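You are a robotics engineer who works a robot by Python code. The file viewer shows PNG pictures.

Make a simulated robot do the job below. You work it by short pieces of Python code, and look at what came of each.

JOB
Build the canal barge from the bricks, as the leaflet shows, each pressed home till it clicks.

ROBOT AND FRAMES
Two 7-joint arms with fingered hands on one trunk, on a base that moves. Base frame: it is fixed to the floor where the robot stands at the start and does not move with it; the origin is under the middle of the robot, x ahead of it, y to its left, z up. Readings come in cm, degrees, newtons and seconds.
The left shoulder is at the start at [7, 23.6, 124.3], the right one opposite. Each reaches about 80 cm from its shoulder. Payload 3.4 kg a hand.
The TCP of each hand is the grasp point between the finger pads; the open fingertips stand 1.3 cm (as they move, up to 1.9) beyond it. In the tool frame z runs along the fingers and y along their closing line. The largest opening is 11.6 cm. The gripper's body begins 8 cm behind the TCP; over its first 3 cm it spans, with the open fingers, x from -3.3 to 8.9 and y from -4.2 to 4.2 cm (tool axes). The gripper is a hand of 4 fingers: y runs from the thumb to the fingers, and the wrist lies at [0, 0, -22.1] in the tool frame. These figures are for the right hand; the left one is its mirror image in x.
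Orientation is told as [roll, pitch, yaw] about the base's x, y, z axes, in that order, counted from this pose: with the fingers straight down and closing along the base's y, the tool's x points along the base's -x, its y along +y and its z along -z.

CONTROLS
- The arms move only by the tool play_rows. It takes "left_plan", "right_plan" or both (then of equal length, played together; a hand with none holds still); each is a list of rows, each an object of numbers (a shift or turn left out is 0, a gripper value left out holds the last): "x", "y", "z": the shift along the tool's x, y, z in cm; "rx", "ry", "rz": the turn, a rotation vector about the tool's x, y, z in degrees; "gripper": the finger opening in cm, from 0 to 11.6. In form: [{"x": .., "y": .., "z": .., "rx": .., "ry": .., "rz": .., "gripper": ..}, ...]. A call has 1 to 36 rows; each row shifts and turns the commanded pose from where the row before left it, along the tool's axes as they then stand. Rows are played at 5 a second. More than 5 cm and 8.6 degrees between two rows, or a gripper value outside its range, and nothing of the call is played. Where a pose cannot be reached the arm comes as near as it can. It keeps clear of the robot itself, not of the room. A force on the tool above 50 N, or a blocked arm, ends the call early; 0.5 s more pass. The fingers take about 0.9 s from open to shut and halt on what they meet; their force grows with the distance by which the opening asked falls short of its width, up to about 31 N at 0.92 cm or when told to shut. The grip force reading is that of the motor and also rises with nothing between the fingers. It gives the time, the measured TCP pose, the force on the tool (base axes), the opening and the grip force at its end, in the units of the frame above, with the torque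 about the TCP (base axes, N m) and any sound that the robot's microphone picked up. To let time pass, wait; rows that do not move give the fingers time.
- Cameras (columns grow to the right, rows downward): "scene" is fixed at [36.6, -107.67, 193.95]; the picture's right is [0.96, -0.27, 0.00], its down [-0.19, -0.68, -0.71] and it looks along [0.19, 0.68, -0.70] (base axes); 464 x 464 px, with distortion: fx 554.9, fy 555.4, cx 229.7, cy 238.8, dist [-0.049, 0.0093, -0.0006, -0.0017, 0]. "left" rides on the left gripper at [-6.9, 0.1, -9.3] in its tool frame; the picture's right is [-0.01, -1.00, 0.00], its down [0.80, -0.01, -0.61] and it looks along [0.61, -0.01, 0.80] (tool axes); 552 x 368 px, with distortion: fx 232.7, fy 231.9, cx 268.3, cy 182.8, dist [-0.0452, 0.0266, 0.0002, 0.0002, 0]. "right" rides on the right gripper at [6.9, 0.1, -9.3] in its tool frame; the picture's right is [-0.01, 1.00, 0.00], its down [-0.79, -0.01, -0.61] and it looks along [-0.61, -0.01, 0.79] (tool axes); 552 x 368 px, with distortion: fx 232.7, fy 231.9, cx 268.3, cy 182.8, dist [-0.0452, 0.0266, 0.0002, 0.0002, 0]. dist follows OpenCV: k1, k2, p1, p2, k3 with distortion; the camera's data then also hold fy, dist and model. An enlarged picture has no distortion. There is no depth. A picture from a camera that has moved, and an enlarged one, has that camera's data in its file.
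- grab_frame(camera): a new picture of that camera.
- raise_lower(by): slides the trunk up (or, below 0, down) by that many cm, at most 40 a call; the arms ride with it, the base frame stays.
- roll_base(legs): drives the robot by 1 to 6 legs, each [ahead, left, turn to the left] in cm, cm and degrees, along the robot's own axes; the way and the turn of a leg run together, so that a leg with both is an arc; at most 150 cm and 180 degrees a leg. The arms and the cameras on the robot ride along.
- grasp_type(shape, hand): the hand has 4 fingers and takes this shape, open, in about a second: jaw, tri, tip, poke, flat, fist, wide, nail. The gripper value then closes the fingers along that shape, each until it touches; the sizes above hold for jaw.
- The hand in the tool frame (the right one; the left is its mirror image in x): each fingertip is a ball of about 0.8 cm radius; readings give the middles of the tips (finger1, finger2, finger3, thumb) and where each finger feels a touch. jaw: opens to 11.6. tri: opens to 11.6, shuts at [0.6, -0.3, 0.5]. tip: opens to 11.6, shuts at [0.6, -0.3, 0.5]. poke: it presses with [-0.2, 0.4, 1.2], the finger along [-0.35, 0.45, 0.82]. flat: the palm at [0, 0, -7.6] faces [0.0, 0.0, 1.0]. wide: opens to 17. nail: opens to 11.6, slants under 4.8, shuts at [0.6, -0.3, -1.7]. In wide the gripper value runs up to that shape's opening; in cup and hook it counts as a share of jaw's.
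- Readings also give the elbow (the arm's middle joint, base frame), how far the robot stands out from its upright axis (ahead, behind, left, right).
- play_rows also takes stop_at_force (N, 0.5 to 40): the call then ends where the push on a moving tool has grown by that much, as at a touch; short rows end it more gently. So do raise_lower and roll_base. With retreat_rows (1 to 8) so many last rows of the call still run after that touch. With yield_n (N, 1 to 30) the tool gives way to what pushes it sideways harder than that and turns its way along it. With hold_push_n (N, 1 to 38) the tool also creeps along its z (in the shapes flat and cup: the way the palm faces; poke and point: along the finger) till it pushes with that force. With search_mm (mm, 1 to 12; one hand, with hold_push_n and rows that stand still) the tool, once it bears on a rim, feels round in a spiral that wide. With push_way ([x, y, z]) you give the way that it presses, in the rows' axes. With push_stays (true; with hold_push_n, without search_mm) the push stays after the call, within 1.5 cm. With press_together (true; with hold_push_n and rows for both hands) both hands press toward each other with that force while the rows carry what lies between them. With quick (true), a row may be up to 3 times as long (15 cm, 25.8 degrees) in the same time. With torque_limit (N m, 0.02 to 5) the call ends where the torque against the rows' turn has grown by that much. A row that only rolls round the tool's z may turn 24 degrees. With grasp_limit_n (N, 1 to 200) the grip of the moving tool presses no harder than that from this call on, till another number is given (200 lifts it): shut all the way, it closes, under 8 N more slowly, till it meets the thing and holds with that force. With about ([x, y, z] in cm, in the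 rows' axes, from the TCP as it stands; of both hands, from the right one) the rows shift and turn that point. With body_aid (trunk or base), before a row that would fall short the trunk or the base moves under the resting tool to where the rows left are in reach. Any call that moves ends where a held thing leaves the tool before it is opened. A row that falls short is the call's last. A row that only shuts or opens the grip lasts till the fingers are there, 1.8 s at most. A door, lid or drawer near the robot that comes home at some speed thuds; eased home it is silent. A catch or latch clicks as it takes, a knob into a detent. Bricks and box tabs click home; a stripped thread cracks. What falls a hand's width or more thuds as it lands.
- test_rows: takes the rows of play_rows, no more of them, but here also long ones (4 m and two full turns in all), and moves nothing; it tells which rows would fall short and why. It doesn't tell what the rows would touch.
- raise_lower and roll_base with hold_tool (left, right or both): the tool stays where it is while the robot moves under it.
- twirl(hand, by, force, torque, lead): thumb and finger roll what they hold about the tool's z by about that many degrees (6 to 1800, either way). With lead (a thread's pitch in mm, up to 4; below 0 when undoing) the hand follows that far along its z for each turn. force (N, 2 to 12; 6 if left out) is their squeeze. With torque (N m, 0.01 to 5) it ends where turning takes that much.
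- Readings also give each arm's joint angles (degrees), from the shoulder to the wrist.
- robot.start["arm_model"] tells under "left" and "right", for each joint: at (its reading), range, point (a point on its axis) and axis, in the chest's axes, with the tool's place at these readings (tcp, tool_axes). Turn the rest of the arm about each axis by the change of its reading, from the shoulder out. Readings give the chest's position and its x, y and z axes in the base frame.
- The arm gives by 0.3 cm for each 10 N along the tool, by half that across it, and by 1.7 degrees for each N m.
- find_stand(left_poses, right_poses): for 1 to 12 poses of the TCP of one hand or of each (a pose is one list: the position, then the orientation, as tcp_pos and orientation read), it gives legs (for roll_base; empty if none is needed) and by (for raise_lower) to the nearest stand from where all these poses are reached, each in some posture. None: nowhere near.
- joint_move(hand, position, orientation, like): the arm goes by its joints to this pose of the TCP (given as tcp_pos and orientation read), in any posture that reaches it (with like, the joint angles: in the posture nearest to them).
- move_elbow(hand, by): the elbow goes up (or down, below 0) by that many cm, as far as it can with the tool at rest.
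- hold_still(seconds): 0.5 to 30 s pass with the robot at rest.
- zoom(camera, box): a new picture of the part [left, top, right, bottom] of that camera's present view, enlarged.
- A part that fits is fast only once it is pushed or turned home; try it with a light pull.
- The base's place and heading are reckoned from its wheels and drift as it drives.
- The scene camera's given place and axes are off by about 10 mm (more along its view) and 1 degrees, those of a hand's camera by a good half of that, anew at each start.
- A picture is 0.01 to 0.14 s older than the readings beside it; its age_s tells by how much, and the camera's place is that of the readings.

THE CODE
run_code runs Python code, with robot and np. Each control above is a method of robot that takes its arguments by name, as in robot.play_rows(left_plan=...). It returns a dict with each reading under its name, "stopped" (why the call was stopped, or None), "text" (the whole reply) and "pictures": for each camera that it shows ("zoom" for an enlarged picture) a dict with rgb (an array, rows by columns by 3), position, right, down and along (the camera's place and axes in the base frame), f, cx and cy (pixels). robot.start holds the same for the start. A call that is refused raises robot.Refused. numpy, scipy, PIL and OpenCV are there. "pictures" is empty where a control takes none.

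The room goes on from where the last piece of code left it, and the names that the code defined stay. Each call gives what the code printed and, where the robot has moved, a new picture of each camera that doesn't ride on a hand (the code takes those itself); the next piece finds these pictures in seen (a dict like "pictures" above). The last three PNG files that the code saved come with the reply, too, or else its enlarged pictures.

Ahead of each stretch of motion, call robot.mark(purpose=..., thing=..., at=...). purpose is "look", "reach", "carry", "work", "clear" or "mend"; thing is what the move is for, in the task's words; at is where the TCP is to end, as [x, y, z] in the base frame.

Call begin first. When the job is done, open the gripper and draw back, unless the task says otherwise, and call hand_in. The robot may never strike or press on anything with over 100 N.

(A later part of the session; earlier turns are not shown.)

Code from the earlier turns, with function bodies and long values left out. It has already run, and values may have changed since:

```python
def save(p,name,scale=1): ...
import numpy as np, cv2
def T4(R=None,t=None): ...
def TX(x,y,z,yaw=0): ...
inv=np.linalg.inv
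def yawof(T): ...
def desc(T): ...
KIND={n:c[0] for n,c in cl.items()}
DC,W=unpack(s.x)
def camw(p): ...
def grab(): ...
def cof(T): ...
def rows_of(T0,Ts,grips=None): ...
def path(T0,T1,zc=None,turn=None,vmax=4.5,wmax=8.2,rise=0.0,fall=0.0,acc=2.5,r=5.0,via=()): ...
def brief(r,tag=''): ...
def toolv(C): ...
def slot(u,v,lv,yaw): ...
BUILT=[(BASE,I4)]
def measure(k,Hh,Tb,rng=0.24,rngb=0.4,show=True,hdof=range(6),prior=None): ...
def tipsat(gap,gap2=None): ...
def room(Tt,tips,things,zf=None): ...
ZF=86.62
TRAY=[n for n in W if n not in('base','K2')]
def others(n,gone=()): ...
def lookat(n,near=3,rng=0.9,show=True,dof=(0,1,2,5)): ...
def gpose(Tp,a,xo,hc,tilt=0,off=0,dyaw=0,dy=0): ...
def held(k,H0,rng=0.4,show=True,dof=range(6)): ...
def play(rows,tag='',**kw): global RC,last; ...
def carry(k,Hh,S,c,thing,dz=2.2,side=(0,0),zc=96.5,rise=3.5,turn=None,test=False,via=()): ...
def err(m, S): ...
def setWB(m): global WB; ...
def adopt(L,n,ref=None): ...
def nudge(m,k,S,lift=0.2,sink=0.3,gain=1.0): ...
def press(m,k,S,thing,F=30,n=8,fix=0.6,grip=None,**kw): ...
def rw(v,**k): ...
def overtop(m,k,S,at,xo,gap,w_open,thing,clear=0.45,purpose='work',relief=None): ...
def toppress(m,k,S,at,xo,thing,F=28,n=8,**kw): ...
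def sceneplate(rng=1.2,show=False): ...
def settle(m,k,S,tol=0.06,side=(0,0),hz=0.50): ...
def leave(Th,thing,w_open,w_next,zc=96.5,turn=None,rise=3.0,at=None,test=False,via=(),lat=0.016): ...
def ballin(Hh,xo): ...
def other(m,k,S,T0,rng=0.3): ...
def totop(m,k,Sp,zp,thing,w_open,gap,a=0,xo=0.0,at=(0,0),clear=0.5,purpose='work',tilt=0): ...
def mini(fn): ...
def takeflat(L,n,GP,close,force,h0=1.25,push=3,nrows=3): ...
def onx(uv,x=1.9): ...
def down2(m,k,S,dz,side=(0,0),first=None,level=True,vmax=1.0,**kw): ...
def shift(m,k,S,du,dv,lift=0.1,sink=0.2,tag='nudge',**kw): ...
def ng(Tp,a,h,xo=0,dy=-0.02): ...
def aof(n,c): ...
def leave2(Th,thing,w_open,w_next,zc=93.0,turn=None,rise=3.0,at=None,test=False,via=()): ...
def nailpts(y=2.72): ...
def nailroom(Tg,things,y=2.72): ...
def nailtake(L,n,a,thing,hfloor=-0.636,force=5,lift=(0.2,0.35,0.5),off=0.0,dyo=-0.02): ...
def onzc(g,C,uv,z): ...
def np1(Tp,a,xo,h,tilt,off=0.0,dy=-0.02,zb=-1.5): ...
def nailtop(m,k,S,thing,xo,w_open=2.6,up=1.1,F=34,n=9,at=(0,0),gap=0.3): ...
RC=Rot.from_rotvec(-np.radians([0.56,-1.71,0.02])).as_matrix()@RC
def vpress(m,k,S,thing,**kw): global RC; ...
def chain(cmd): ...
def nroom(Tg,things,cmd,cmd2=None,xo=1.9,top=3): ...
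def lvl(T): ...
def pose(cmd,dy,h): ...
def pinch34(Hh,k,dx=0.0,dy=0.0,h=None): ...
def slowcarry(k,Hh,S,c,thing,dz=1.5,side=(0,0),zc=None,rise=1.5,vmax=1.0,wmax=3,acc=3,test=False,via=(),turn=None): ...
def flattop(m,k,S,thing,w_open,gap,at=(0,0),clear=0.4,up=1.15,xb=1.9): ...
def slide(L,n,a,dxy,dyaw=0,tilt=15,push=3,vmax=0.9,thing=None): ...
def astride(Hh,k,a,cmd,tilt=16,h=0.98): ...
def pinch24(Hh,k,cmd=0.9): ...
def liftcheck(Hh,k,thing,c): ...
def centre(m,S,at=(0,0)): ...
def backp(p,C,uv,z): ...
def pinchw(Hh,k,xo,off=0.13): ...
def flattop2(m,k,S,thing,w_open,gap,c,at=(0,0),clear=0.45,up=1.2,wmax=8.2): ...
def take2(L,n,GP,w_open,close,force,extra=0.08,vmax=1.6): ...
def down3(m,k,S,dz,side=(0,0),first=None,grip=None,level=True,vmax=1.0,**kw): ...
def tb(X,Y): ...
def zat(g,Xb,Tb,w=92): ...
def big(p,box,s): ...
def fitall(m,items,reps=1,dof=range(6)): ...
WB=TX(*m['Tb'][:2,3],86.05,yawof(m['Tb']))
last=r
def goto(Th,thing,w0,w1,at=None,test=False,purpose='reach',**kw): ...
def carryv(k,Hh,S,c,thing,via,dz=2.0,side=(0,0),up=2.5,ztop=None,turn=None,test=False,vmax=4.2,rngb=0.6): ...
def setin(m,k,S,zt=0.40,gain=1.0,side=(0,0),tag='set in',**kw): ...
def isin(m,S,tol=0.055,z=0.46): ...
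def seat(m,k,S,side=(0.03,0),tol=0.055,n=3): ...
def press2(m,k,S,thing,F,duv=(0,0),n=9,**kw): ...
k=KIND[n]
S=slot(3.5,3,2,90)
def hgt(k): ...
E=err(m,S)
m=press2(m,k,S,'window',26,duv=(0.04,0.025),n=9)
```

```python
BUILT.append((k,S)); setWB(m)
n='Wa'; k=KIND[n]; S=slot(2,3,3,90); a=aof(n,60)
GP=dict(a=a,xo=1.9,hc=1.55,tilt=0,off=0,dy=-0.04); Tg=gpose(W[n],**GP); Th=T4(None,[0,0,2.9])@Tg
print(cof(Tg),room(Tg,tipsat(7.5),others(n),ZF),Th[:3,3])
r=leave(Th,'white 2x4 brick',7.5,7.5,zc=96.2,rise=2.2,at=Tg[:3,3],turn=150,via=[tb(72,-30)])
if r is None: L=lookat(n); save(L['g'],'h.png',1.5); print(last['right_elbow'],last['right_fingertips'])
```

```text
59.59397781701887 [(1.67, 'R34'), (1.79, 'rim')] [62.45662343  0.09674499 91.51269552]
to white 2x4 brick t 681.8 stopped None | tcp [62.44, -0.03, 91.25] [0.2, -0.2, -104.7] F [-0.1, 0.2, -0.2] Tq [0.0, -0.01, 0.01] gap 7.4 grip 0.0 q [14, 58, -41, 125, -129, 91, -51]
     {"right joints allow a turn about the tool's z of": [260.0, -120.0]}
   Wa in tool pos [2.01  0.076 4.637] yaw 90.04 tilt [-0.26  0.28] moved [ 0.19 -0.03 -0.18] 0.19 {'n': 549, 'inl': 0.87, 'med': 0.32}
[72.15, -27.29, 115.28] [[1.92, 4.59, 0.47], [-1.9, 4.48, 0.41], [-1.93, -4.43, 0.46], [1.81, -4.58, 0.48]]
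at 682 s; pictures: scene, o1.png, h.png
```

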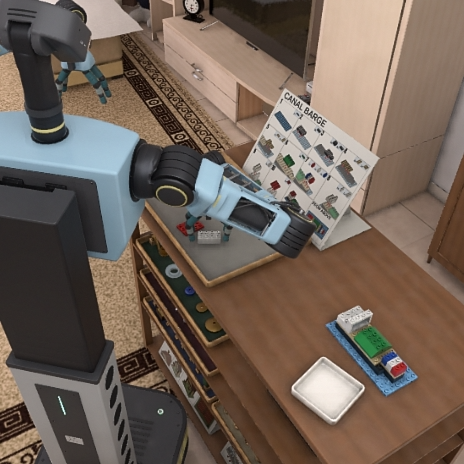

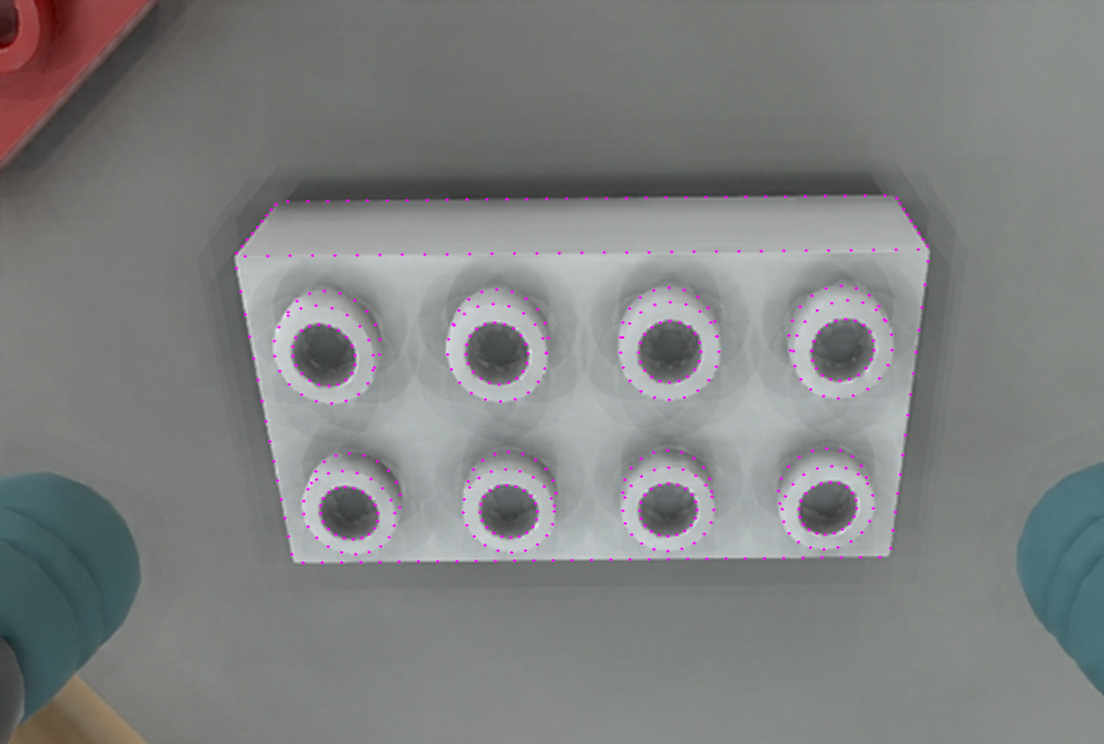

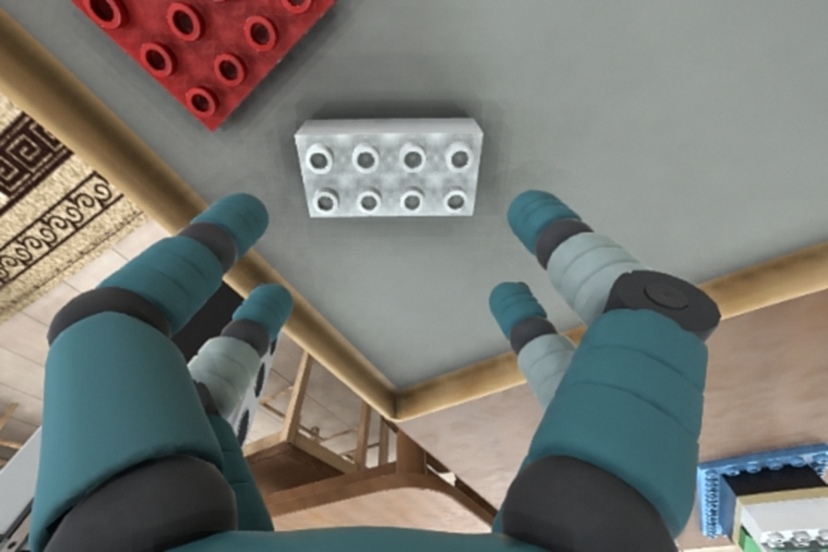

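```python
Hh=take2(L,n,GP,None,3.8,10,extra=0.0,vmax=1.3); b=ballin(Hh,1.9)
T_,info=sceneplate(rng=1.8,show=True)
```

```text
take Wa t 684.2 stopped None | tcp [62.45, -0.02, 88.54] [0.2, -0.2, -104.7] F [-0.1, 0.2, -0.1] Tq [-0.02, 0.01, 0.03] gap 4.76 grip 9.9 q [12, 57, -43, 122, -132, 87, -52]
     {'right_touch': [[1.89, 3.28, 0.49], None, None, [1.82, -2.94, 0.51]], "right joints allow a turn about the tool's z of": [260.0, -120.0]}
  held pos [1.992 0.162 1.828] yaw 90.01 tilt [-0.24  0.63] {'n': 519, 'inl': 0.83, 'med': 0.3} tips [[1.89, 3.99, 0.48], [-1.88, 1.71, 0.22], [-1.89, -1.73, 0.17], [1.79, -3.6, 0.37]]
  ball [ 0.02 -0.17  1.36]
  plate in scene [[ 75.23 -66.81  86.05]] -76.44 [ 0.45 -0.68] -0.53 0.96
at 684 s; pictures: scene, o1.png, h.png, s.png
```

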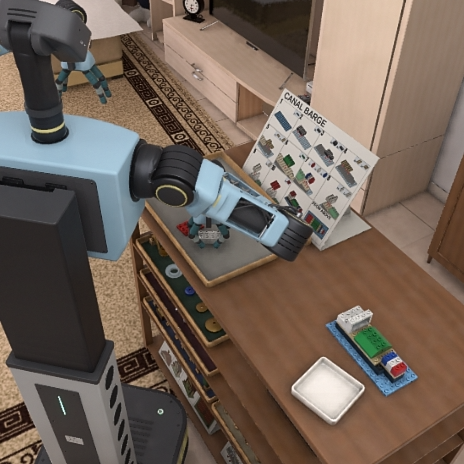

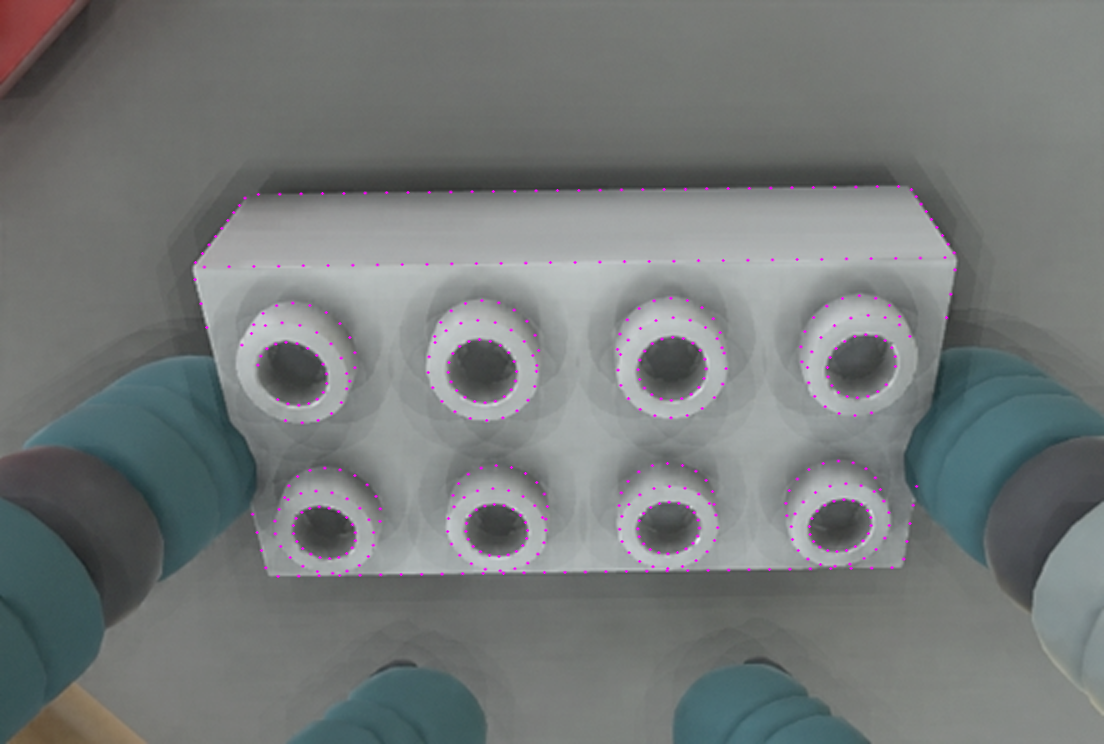

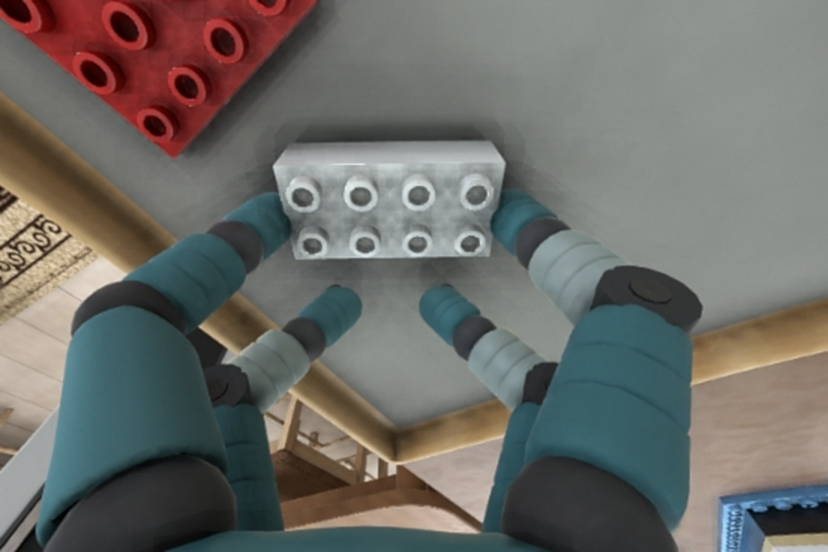

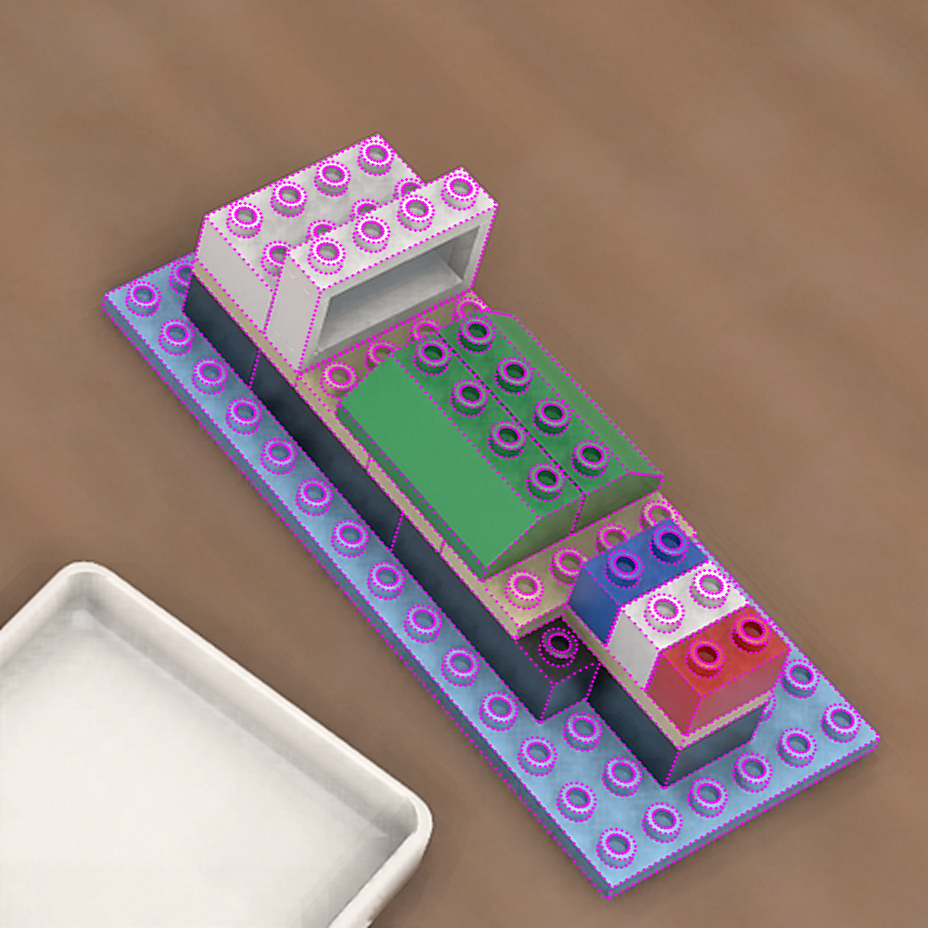

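```python
TRAY.remove(n); WB=TX(WB[0,3]+0.33,WB[1,3]-0.43,WB[2,3],yawof(WB)-0.53)
m=carry(k,Hh,S,-91.5,'white 2x4 brick',dz=1.6,side=(-0.8,0),zc=94.9,rise=2.2,turn=-150,via=[tb(71,-30)])
```

```text
carry t 689.6 stopped None | tcp [88.06, -33.42, 94.85] [0.3, -0.1, 103.6] F [-0.2, -0.2, 0.1] Tq [0.0, 0.02, 0.0] gap 4.69 grip 10.4 q [14, 123, -81, 102, -46, 32, 7]
     {'right_touch': [[1.87, 3.43, 0.5], None, None, [1.79, -2.98, 0.5]], "right joints allow a turn about the tool's z of": [240.0, -190.0]}
  held pos [1.973 0.203 1.863] yaw 89.99 tilt [0.21 0.64] {'n': 515, 'inl': 0.87, 'med': 0.35} | plate pos [ 90.28  -43.851  86.145] yaw -76.50 tilt [-0.13 -0.03] {'n': 1250, 'inl': 0.76, 'med': 0.49}
  error pos [-0.881  0.026  1.719] yaw 0.09 tilt [ 0.27 -0.15]
at 690 s; pictures: scene, o1.png
```

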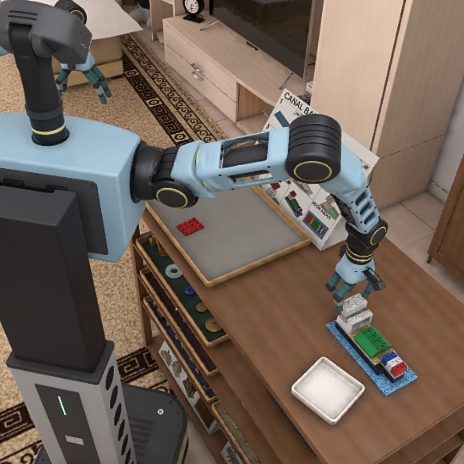

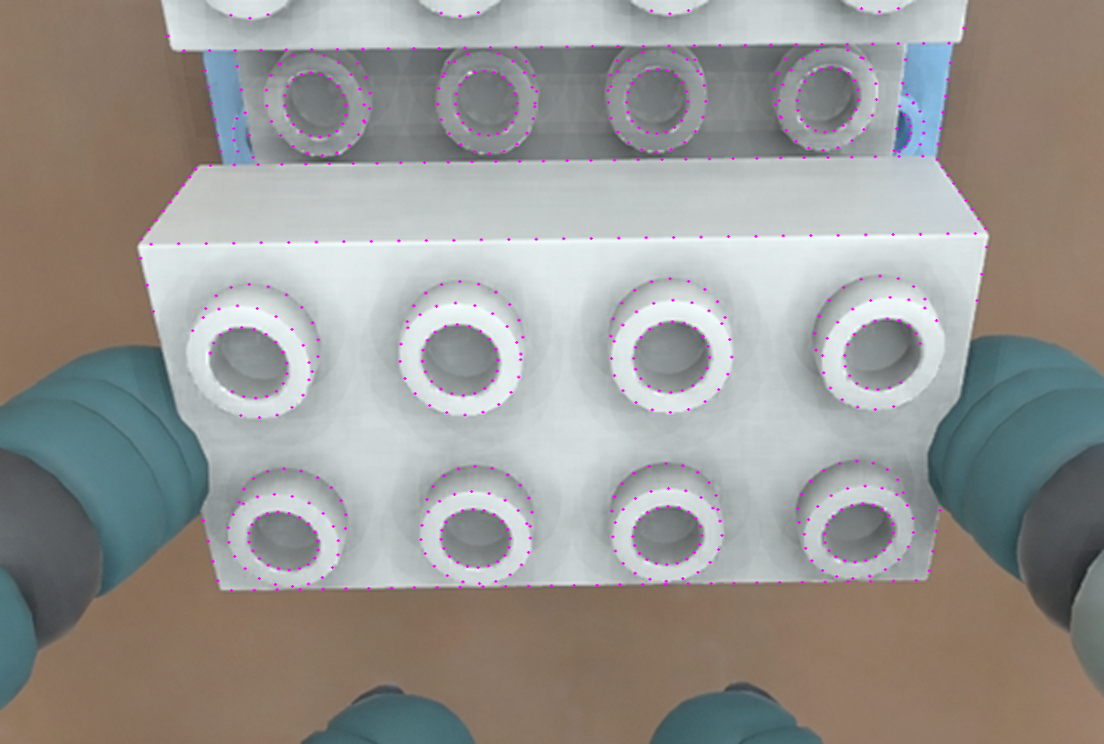

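```python
m=down3(m,k,S,0.66,side=(-0.15,0.05),first=(1.0,(-0.3,0.03)),grip=0.0,grasp_limit_n=26,vmax=0.7); print(ballin(m['Hh'],1.9))
```

```text
lower t 690.9 stopped None | tcp [88.08, -34.0, 93.68] [0.5, 0.2, 103.7] F [0.2, -0.2, -0.9] Tq [0.05, 0.02, 0.03] gap 4.29 grip 26.4 q [14, 121, -82, 100, -46, 31, 6]
     {'right_touch': [[1.93, 3.41, 0.47], None, None, [1.78, -2.9, 0.37]], "right joints allow a turn about the tool's z of": [240.0, -190.0]}
  held pos [1.968 0.256 1.848] yaw 89.97 tilt [0.27 0.85] {'n': 511, 'inl': 0.8, 'med': 0.39} | plate pos [ 90.314 -44.009  85.95 ] yaw -76.51 tilt [-0.19 -0.07] {'n': 1069, 'inl': 0.8, 'med': 0.48}
  error pos [-0.183 -0.065  0.656] yaw 0.13 tilt [ 0.08 -0.08] tips [[1.89, 3.99, 0.48], [-1.91, 0.63, -0.16], [-1.95, -0.47, -0.21], [1.83, -3.42, 0.29]]
[ 0.01 -0.14  1.42]
at 691 s; pictures: scene, o1.png
```

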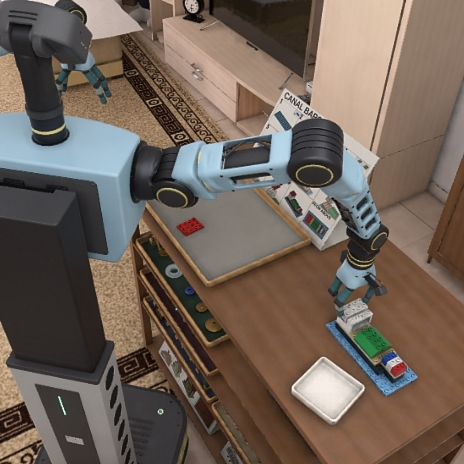

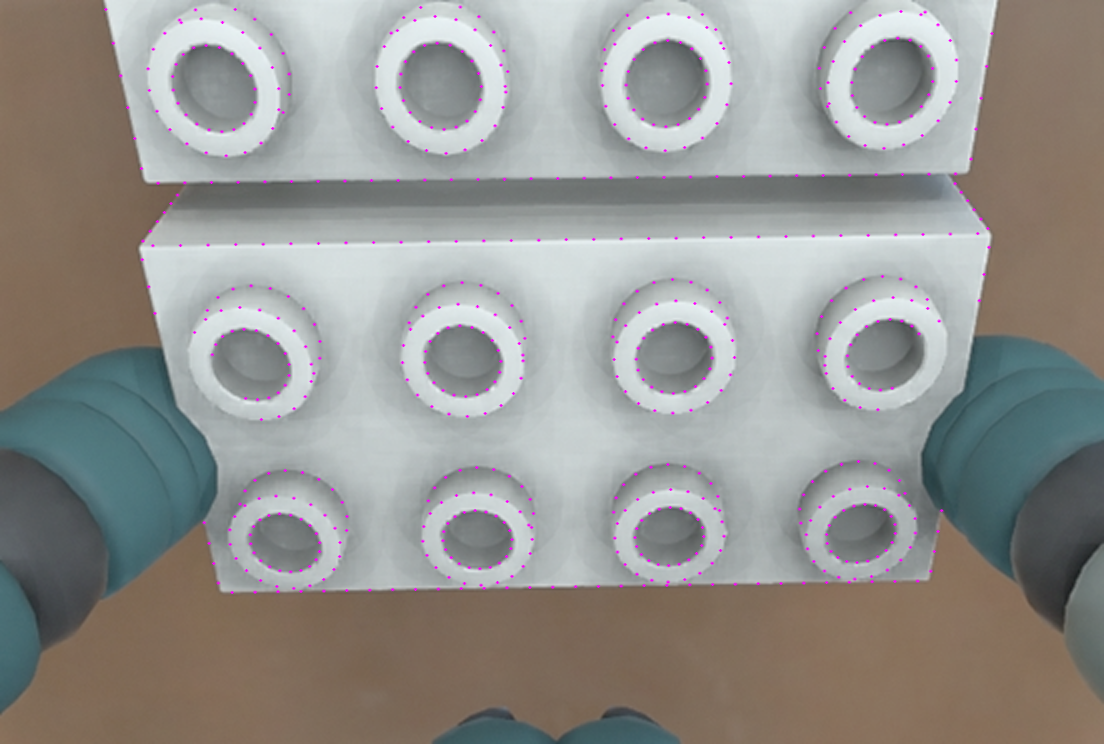

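```python
m=setin(m,k,S,0.54,side=(0.0,0.0))
E=err(m,S)
if E[2,3]>0.46 and max(abs(E[0,3]-0.01),abs(E[1,3]))<0.15: m=setin(m,k,S,0.36,side=(0.02,0))
```

```text
set in t 691.8 stopped None | tcp [88.29, -34.16, 93.4] [0.5, 0.2, 103.7] F [0.8, -0.4, 0.1] Tq [0.01, -0.02, 0.02] gap 4.29 grip 26.1 q [14, 121, -82, 99, -46, 31, 5]
     {'right_touch': [[1.87, 3.36, 0.5], None, None, [1.77, -3.0, 0.4]], "right joints allow a turn about the tool's z of": [240.0, -190.0]}
  held pos [1.973 0.256 1.846] yaw 89.97 tilt [0.21 0.84] {'n': 512, 'inl': 0.79, 'med': 0.39} | plate pos [ 90.467 -43.896  86.066] yaw -76.36 tilt [-0.1  -0.01] {'n': 1087, 'inl': 0.78, 'med': 0.5}
  error pos [0.004 0.067 0.526] yaw 0.15 tilt [ 0.03 -0.09]
set in t 693.0 stopped None | tcp [88.25, -34.2, 93.36] [0.5, 0.1, 103.3] F [0.9, 0.2, 0.1] Tq [0.0, 0.01, 0.02] gap 4.29 grip 25.8 q [15, 121, -83, 99, -46, 31, 5]
     {'right_touch': [[1.85, 3.46, 0.49], None, None, [1.85, -2.91, 0.4]], "right joints allow a turn about the tool's z of": [240.0, -190.0]}
  held pos [1.968 0.256 1.847] yaw 89.96 tilt [0.26 0.82] {'n': 511, 'inl': 0.81, 'med': 0.38} | plate pos [ 90.298 -43.813  86.017] yaw -76.54 tilt [ 0.04 -0.18] {'n': 1077, 'inl': 0.79, 'med': 0.49}
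  error pos [ 0.009 -0.009  0.502] yaw -0.28 tilt [ 0.17 -0.05]
at 693 s; pictures: scene, o1.png
```

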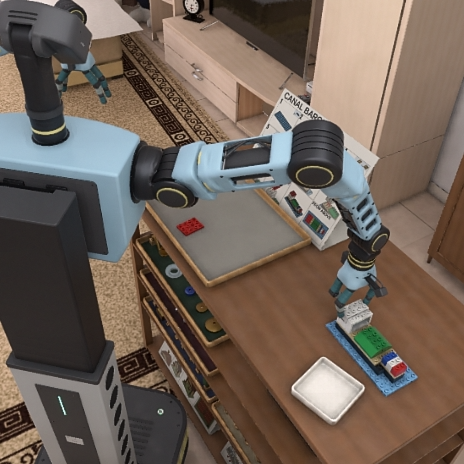

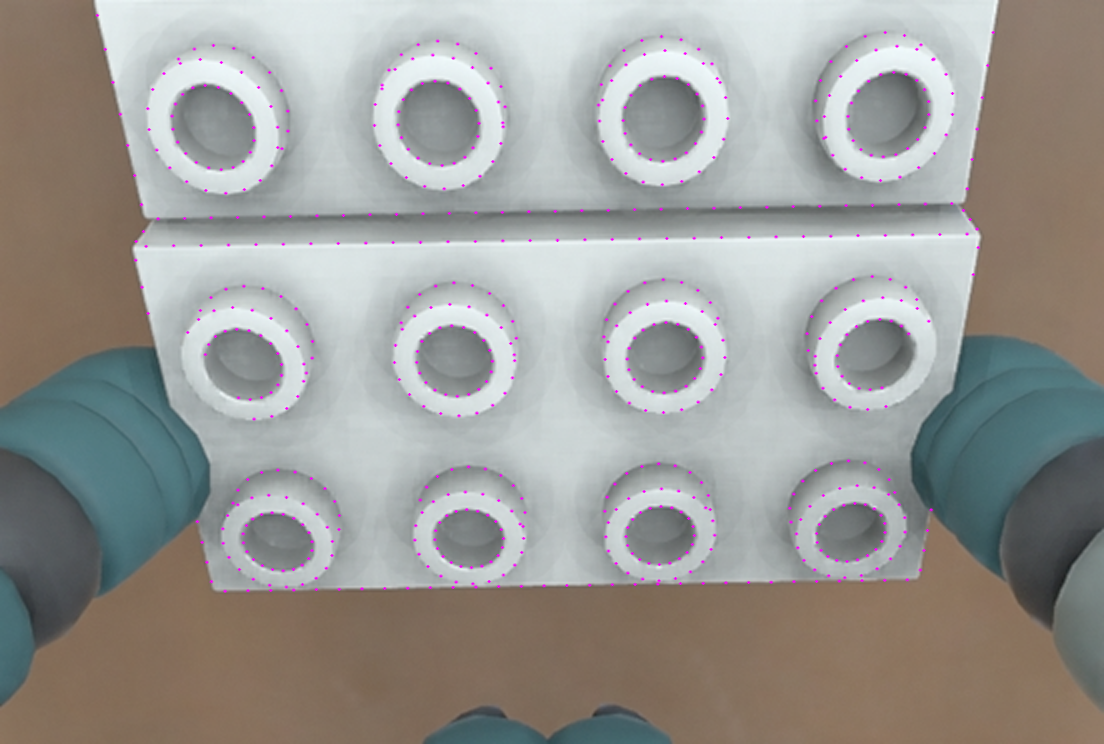

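```python
u=RC.T@np.array([0,0,1.])
r=play([rw(-u*0.1),rw(-u*0.08)],'set in'); m=measure(k,m['Hh'],m['Tb']); E=err(m,S); print('  error',desc(E))
if isin(m,S,0.06,0.46): m=press2(m,k,S,'white 2x4 brick',35,duv=(0,-0.6*E[1,3]),n=9); print(m['click'],ballin(m['Hh'],1.9))
```

```text
set in t 693.5 stopped None | tcp [88.24, -34.32, 93.47] [0.5, 0.1, 103.4] F [0.2, 0.4, 2.4] Tq [-0.04, -0.02, 0.08] gap 4.29 grip 26.1 q [15, 120, -83, 99, -46, 31, 5]
     {'right_touch': [[1.85, 3.39, 0.52], None, None, [1.76, -2.97, 0.4]], "right joints allow a turn about the tool's z of": [240.0, -190.0]}
  held pos [1.966 0.254 1.846] yaw 89.96 tilt [0.36 0.83] {'n': 512, 'inl': 0.78, 'med': 0.41} | plate pos [ 90.331 -43.865  86.036] yaw -76.43 tilt [-0.13 -0.04] {'n': 1043, 'inl': 0.78, 'med': 0.5}
  error pos [ 0.042 -0.009  0.414] yaw -0.32 tilt [ 0.28 -0.07]
press t 695.8 stopped None | tcp [88.37, -34.23, 92.41] [0.2, 1.3, 103.3] F [1.4, 1.5, 31.7] Tq [-0.57, -0.01, 0.01] gap 4.3 grip 25.8 q [13, 118, -82, 97, -47, 30, 7]
     {'right_mean force': [1.07, 3.01, 26.68], 'right_touch': [[1.95, 3.55, 0.35], None, None, [1.8, -2.81, 0.28]], "right joints allow a turn about the tool's z of": [240.0, -190.0], 'heard': 'click'}
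  held pos [1.901 0.396 1.377] yaw 89.67 tilt [1.18 0.36] {'n': 489, 'inl': 0.77, 'med': 0.42} | plate pos [ 90.306 -43.907  86.007] yaw -76.39 tilt [-0.08 -0.02] {'n': 1116, 'inl': 0.78, 'med': 0.47}
  error pos [ 0.02  -0.003  0.025] yaw 0.12 tilt [-0.03  0.07] tips [[1.89, 3.98, 0.41], [-1.91, 0.63, -0.16], [-1.95, -0.47, -0.21], [1.83, -3.31, 0.4]]
True [-0.07 -0.08  0.93]
at 696 s; pictures: scene, o1.png
```

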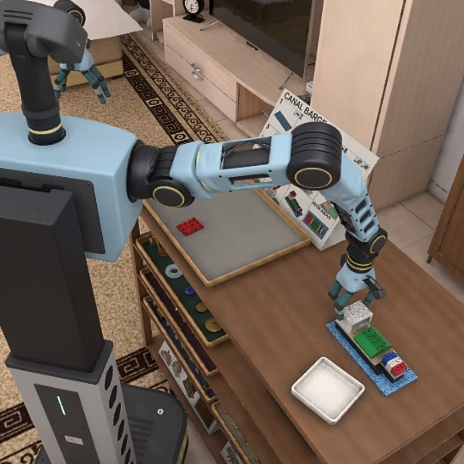

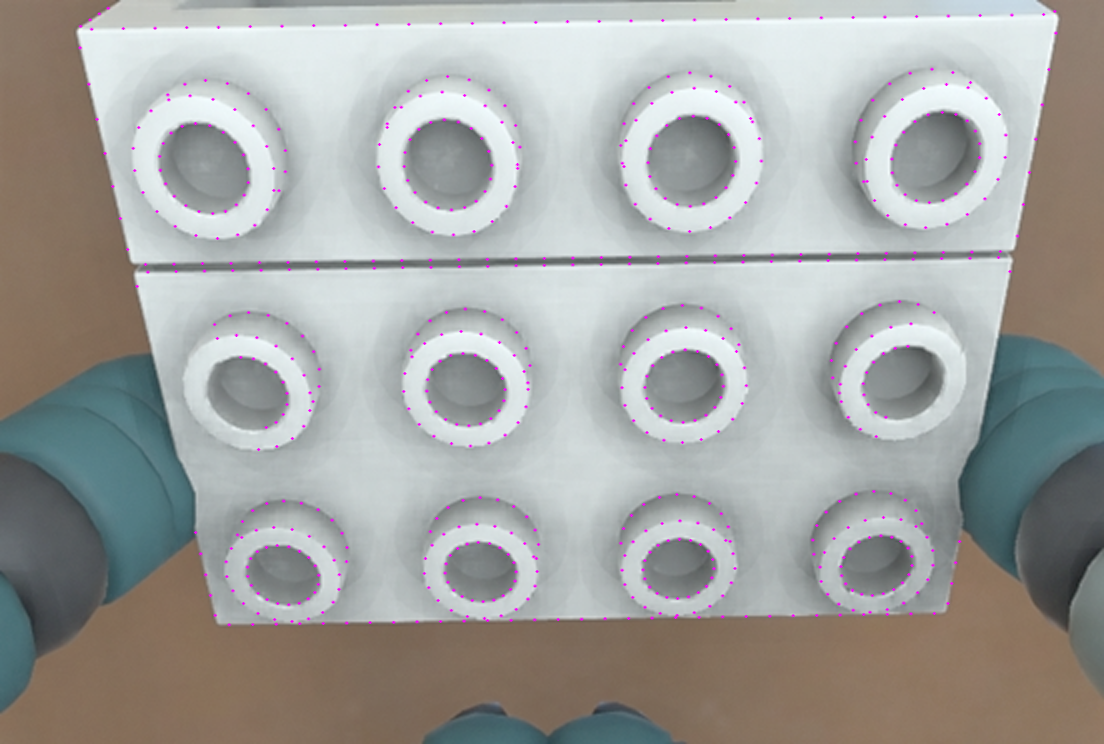

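```python
BUILT.append((k,S)); setWB(m)
n='R34'; k=KIND[n]; S=slot(2.5,3,4,90); a=aof(n,7); XO=1.9
Tg=np1(W[n],a,XO,1.1,16,off=-0.13,zb=-0.86); Th=T4(None,[0,0,3.8])@Tg
print(cof(Tg),nroom(Tg,{},5.5,xo=XO,top=2),Th[:3,3])
r=leave(Th,'red 3x4 plate',7.6,11.6,zc=96.0,rise=2.2,at=Tg[:3,3],turn=98,via=[tb(70,-28)])
if r is None:
    r=robot.grasp_type(shape='nail',hand='right'); last=r; brief(r,'nail')
    L=lookat(n); save(L['g'],'h.png',1.5); print(last['right_elbow'],last['right_fingertips']); T_,info=sceneplate(rng=1.5)
```

```text
6.906927297513306 [(1.47, 'rim', -1, -1, 0), (2.24, 'rim', -1, 1, 0)] [56.91395531  7.50653874 91.22972143]
to red 3x4 plate t 701.5 stopped None | tcp [56.67, 7.4, 91.26] [0.1, -15.9, -157.6] F [0.3, 0.0, -0.5] Tq [0.01, 0.0, -0.01] gap 11.57 grip 0.0 q [28, 39, -45, 105, -118, 98, -2]
     {"right joints allow a turn about the tool's z of": [190.0, -170.0]}
nail t 702.4 stopped None | tcp [56.66, 7.41, 91.25] [0.2, -15.9, -157.6] F [0.0, -0.7, 0.4] Tq [-0.02, 0.0, 0.0] gap 11.57 grip 0.1 q [28, 39, -45, 105, -118, 98, -2]
   R34 in tool pos [ 3.535 -0.078  3.74 ] yaw 0.01 tilt [-15.74   0.33] moved [-0.1   0.05 -0.11] -0.09 {'n': 744, 'inl': 0.95, 'med': 0.33}
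[68.95, -18.81, 110.72] [[1.89, 6.67, 0.45], [-1.94, 6.61, 0.53], [-1.87, -6.56, 0.43], [1.84, -6.59, 0.49]]
  plate in scene [[ 75.2  -66.82  86.03]] -76.18 [ 0.06 -0.32] 0.23 0.96
at 702 s; pictures: scene, o1.png, h.png
```

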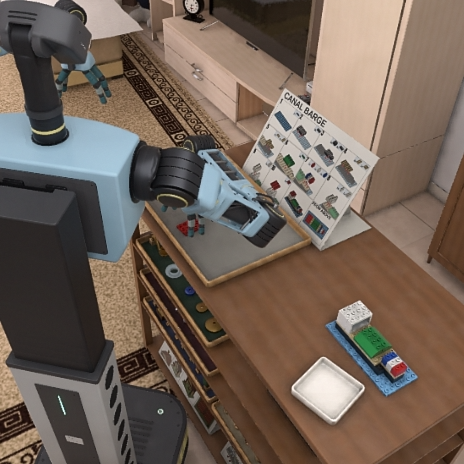

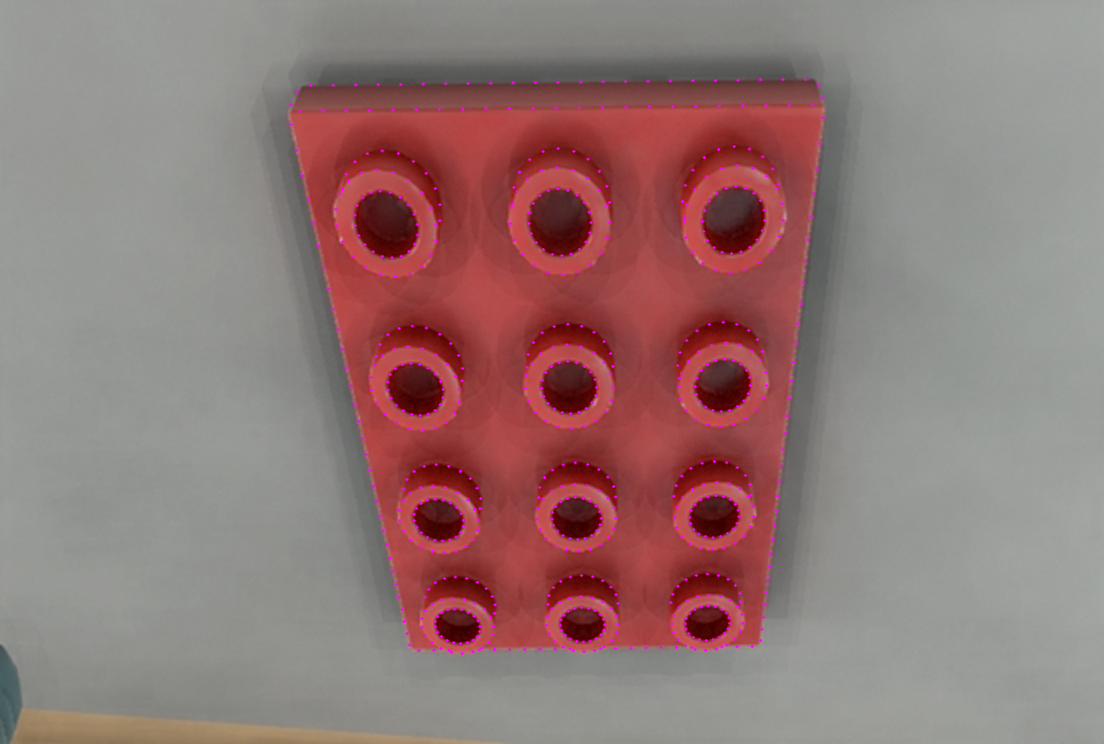

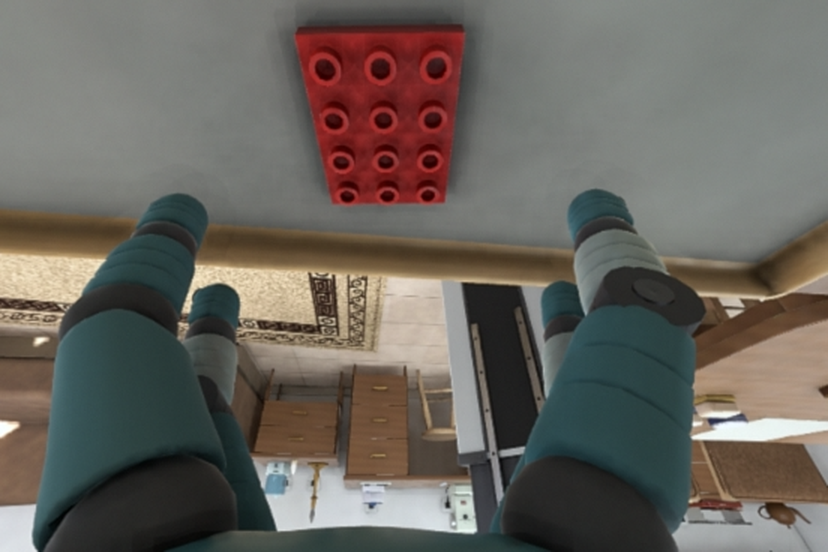

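```python
r=robot.move_elbow(hand='right',by=24); last=r; brief(r,'elbow'); print(r['right_elbow'])
L=lookat(n,rng=0.6)
Tv=T4(RC,L['Tv'][:3,3]); T1=np1(L['T'],a,XO,3.0,16,off=-0.13,zb=-0.86); Ts=path(Tv,T1,vmax=0.45,acc=1.0)
print(len(Ts))
r=play(rows_of(Tv,Ts,np.interp(np.arange(len(Ts)),[0,1,len(Ts)-1],[8,7.3,5.5]))+[{'z':0}],'narrow',grasp_limit_n=8)
Hh=held(k,inv(T1)@L['T']); print('ball',ballin(Hh,XO))
```

```text
elbow t 704.6 stopped None | tcp [56.65, 7.39, 91.27] [-0.2, -16.0, -157.5] F [0.0, -0.2, 0.2] Tq [0.0, -0.03, 0.0] gap 11.57 grip 0.0 q [108, 32, -146, 106, -61, 41, -4]
[71.93, -7.41, 134.9]
   R34 in tool pos [3.596e+00 3.000e-03 3.735e+00] yaw 0.06 tilt [-15.91  -0.13] moved [-0.06 -0.03  0.01] 0.02 {'n': 744, 'inl': 0.94, 'med': 0.35}
6
narrow t 706.6 stopped None | tcp [57.0, 7.49, 89.37] [-0.2, -16.0, -157.4] F [-0.7, 0.4, 0.1] Tq [-0.03, -0.03, -0.01] gap 5.94 grip 6.1 q [98, 37, -138, 102, -70, 46, -1]
     {"right joints allow a turn about the tool's z of": [170.0, -170.0]}
  held pos [ 2.762 -0.1    2.022] yaw 0.22 tilt [-16.02  -0.02] {'n': 738, 'inl': 0.95, 'med': 0.3} tips [[1.91, 3.41, -0.53], [-1.9, 3.26, -0.58], [-1.9, -3.18, -0.62], [1.89, -3.41, -0.66]]
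ball [-0.13 -0.1   2.72]
at 707 s; pictures: scene, o1.png, h.png
```

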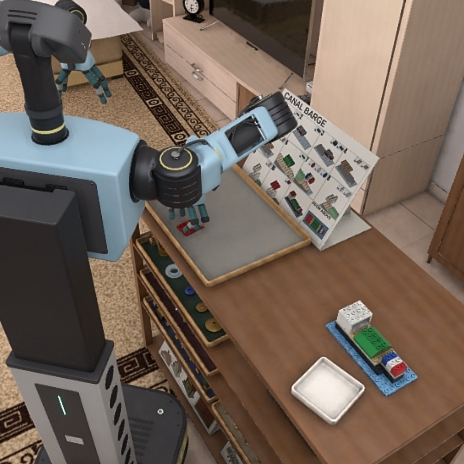

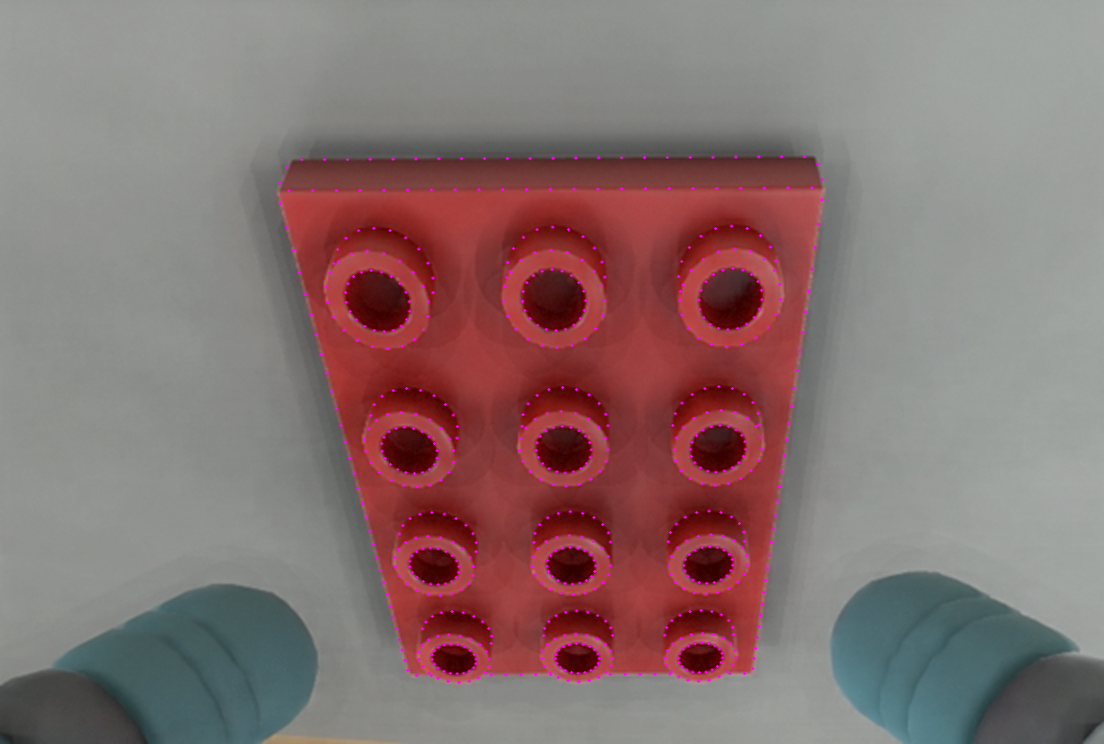

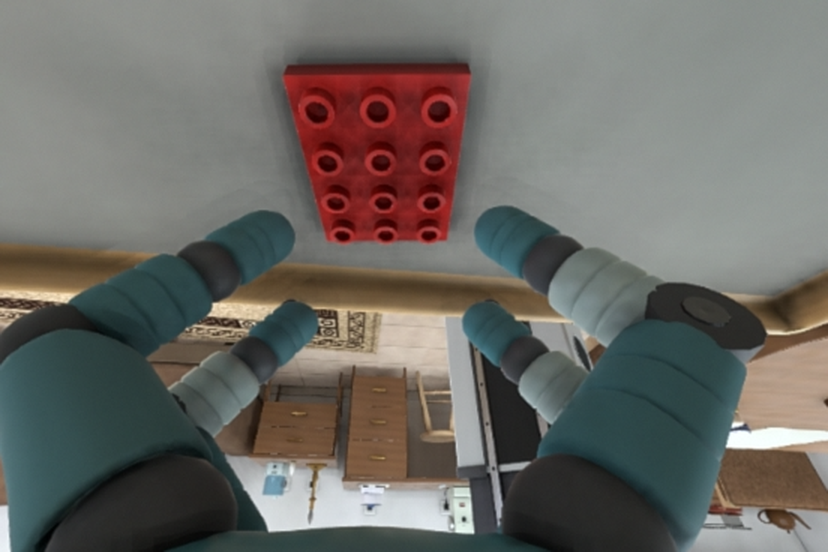

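```python
Tv=T4(RC,toolv(camw(grab()))[:3,3]); Tk=Tv@Hh; Tk=TX(*Tk[:3,3],yawof(Tk))
T1=np1(Tk,a,XO,1.17,16,off=-0.13,zb=-0.86); T1=T4(Tv[:3,:3],T1[:3,3]); Ts=path(Tv,T1,vmax=0.55,acc=1.5,via=[np.r_[T1[:2,3],Tv[2,3]-0.5]])
r=play(rows_of(Tv,Ts),'astride'); print(r['right_elbow'])
Hh=held(k,inv(T1)@Tk); print('ball',ballin(Hh,XO))
```

```text
astride t 708.1 stopped None | tcp [56.86, 7.53, 87.39] [-0.3, -16.0, -157.4] F [-0.2, -0.3, 0.1] Tq [0.02, 0.0, -0.03] gap 5.5 grip 0.0 q [90, 39, -130, 100, -77, 49, 1]
     {"right joints allow a turn about the tool's z of": [170.0, -170.0]}
[73.54, -9.31, 127.94]
  held pos [2.315 0.047 0.165] yaw 0.28 tilt [-1.603e+01  1.000e-02] {'n': 735, 'inl': 0.93, 'med': 0.33} tips [[1.88, 3.4, -0.9], [-1.86, 3.38, -0.92], [-1.98, -3.4, -0.88], [1.9, -3.42, -0.96]]
ball [-0.14  0.06  1.14]
at 708 s; pictures: scene, o1.png, h.png
```

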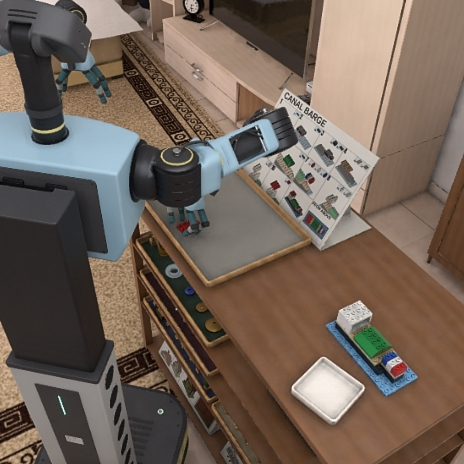

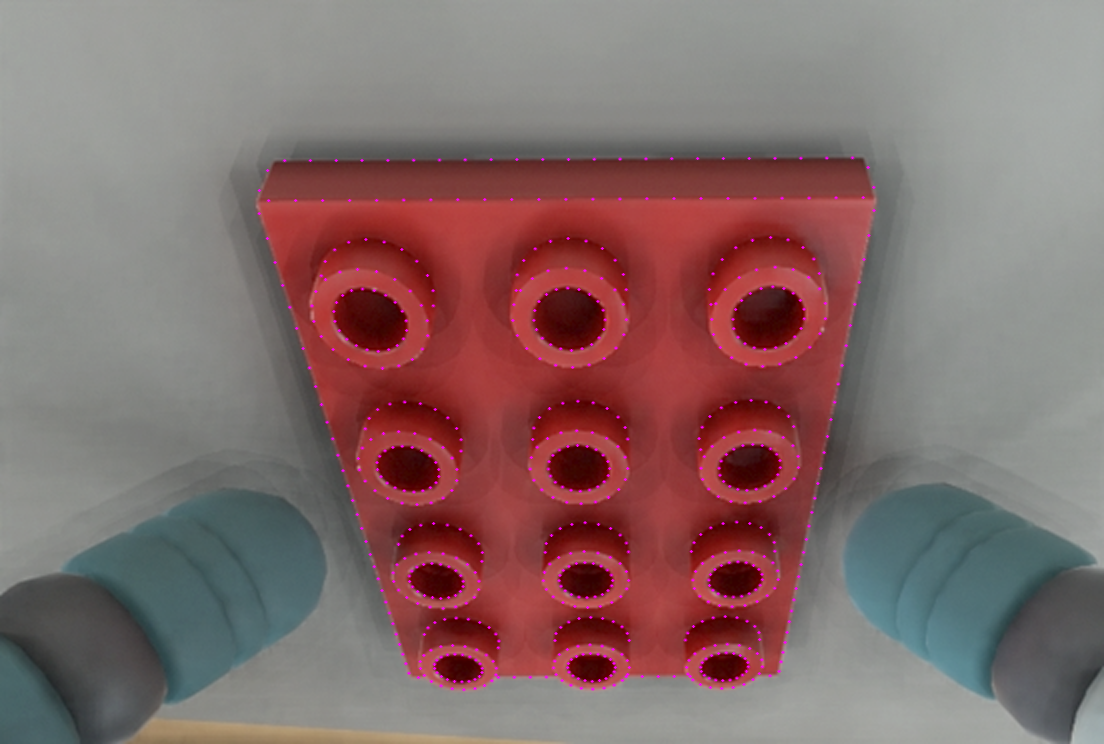

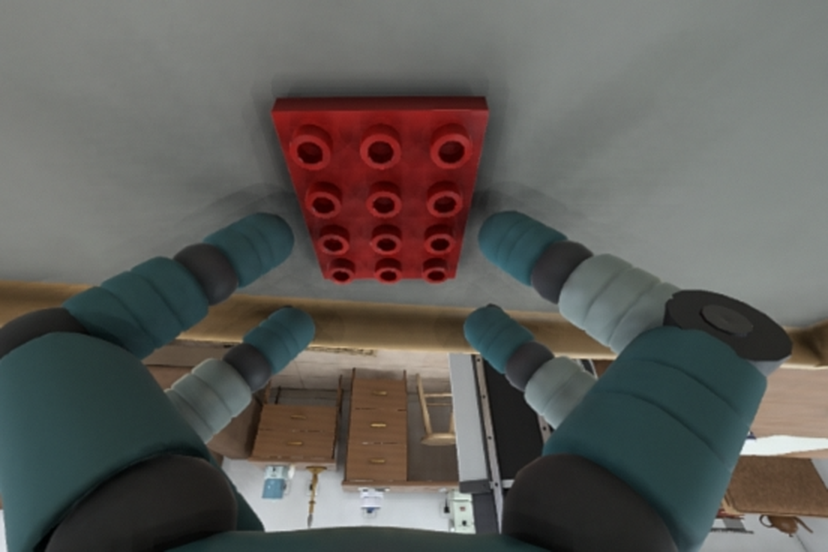

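```python
Hh=pinchw(Hh,k,XO); print(last['right_elbow'])
```

```text
pinch t 710.7 stopped None | tcp [56.74, 7.55, 86.83] [-0.3, -16.0, -157.4] F [0.3, 0.1, 0.0] Tq [-0.01, -0.02, 0.0] gap 3.24 grip 3.9 q [87, 40, -127, 99, -80, 50, 1]
     {'right_mean force': [0.02, -0.12, -0.36], 'right_touch': [[1.88, 2.43, -0.73], None, None, [2.02, -2.31, -0.89]], "right joints allow a turn about the tool's z of": [170.0, -170.0]}
[[1.93, 2.59, -1.67], [-1.88, 1.99, -1.92], [-1.92, -1.97, -1.89], [1.93, -2.51, -1.69]]
  held pos [ 2.205  0.106 -0.492] yaw 0.12 tilt [-15.68  -0.08] {'n': 666, 'inl': 0.91, 'med': 0.33} tips [[1.93, 2.59, -1.67], [-1.88, 1.99, -1.92], [-1.92, -1.97, -1.89], [1.93, -2.51, -1.69]]
ball [0.03 0.06 1.19]
[73.66, -9.72, 127.1]
at 711 s; pictures: scene, o1.png, h.png
```

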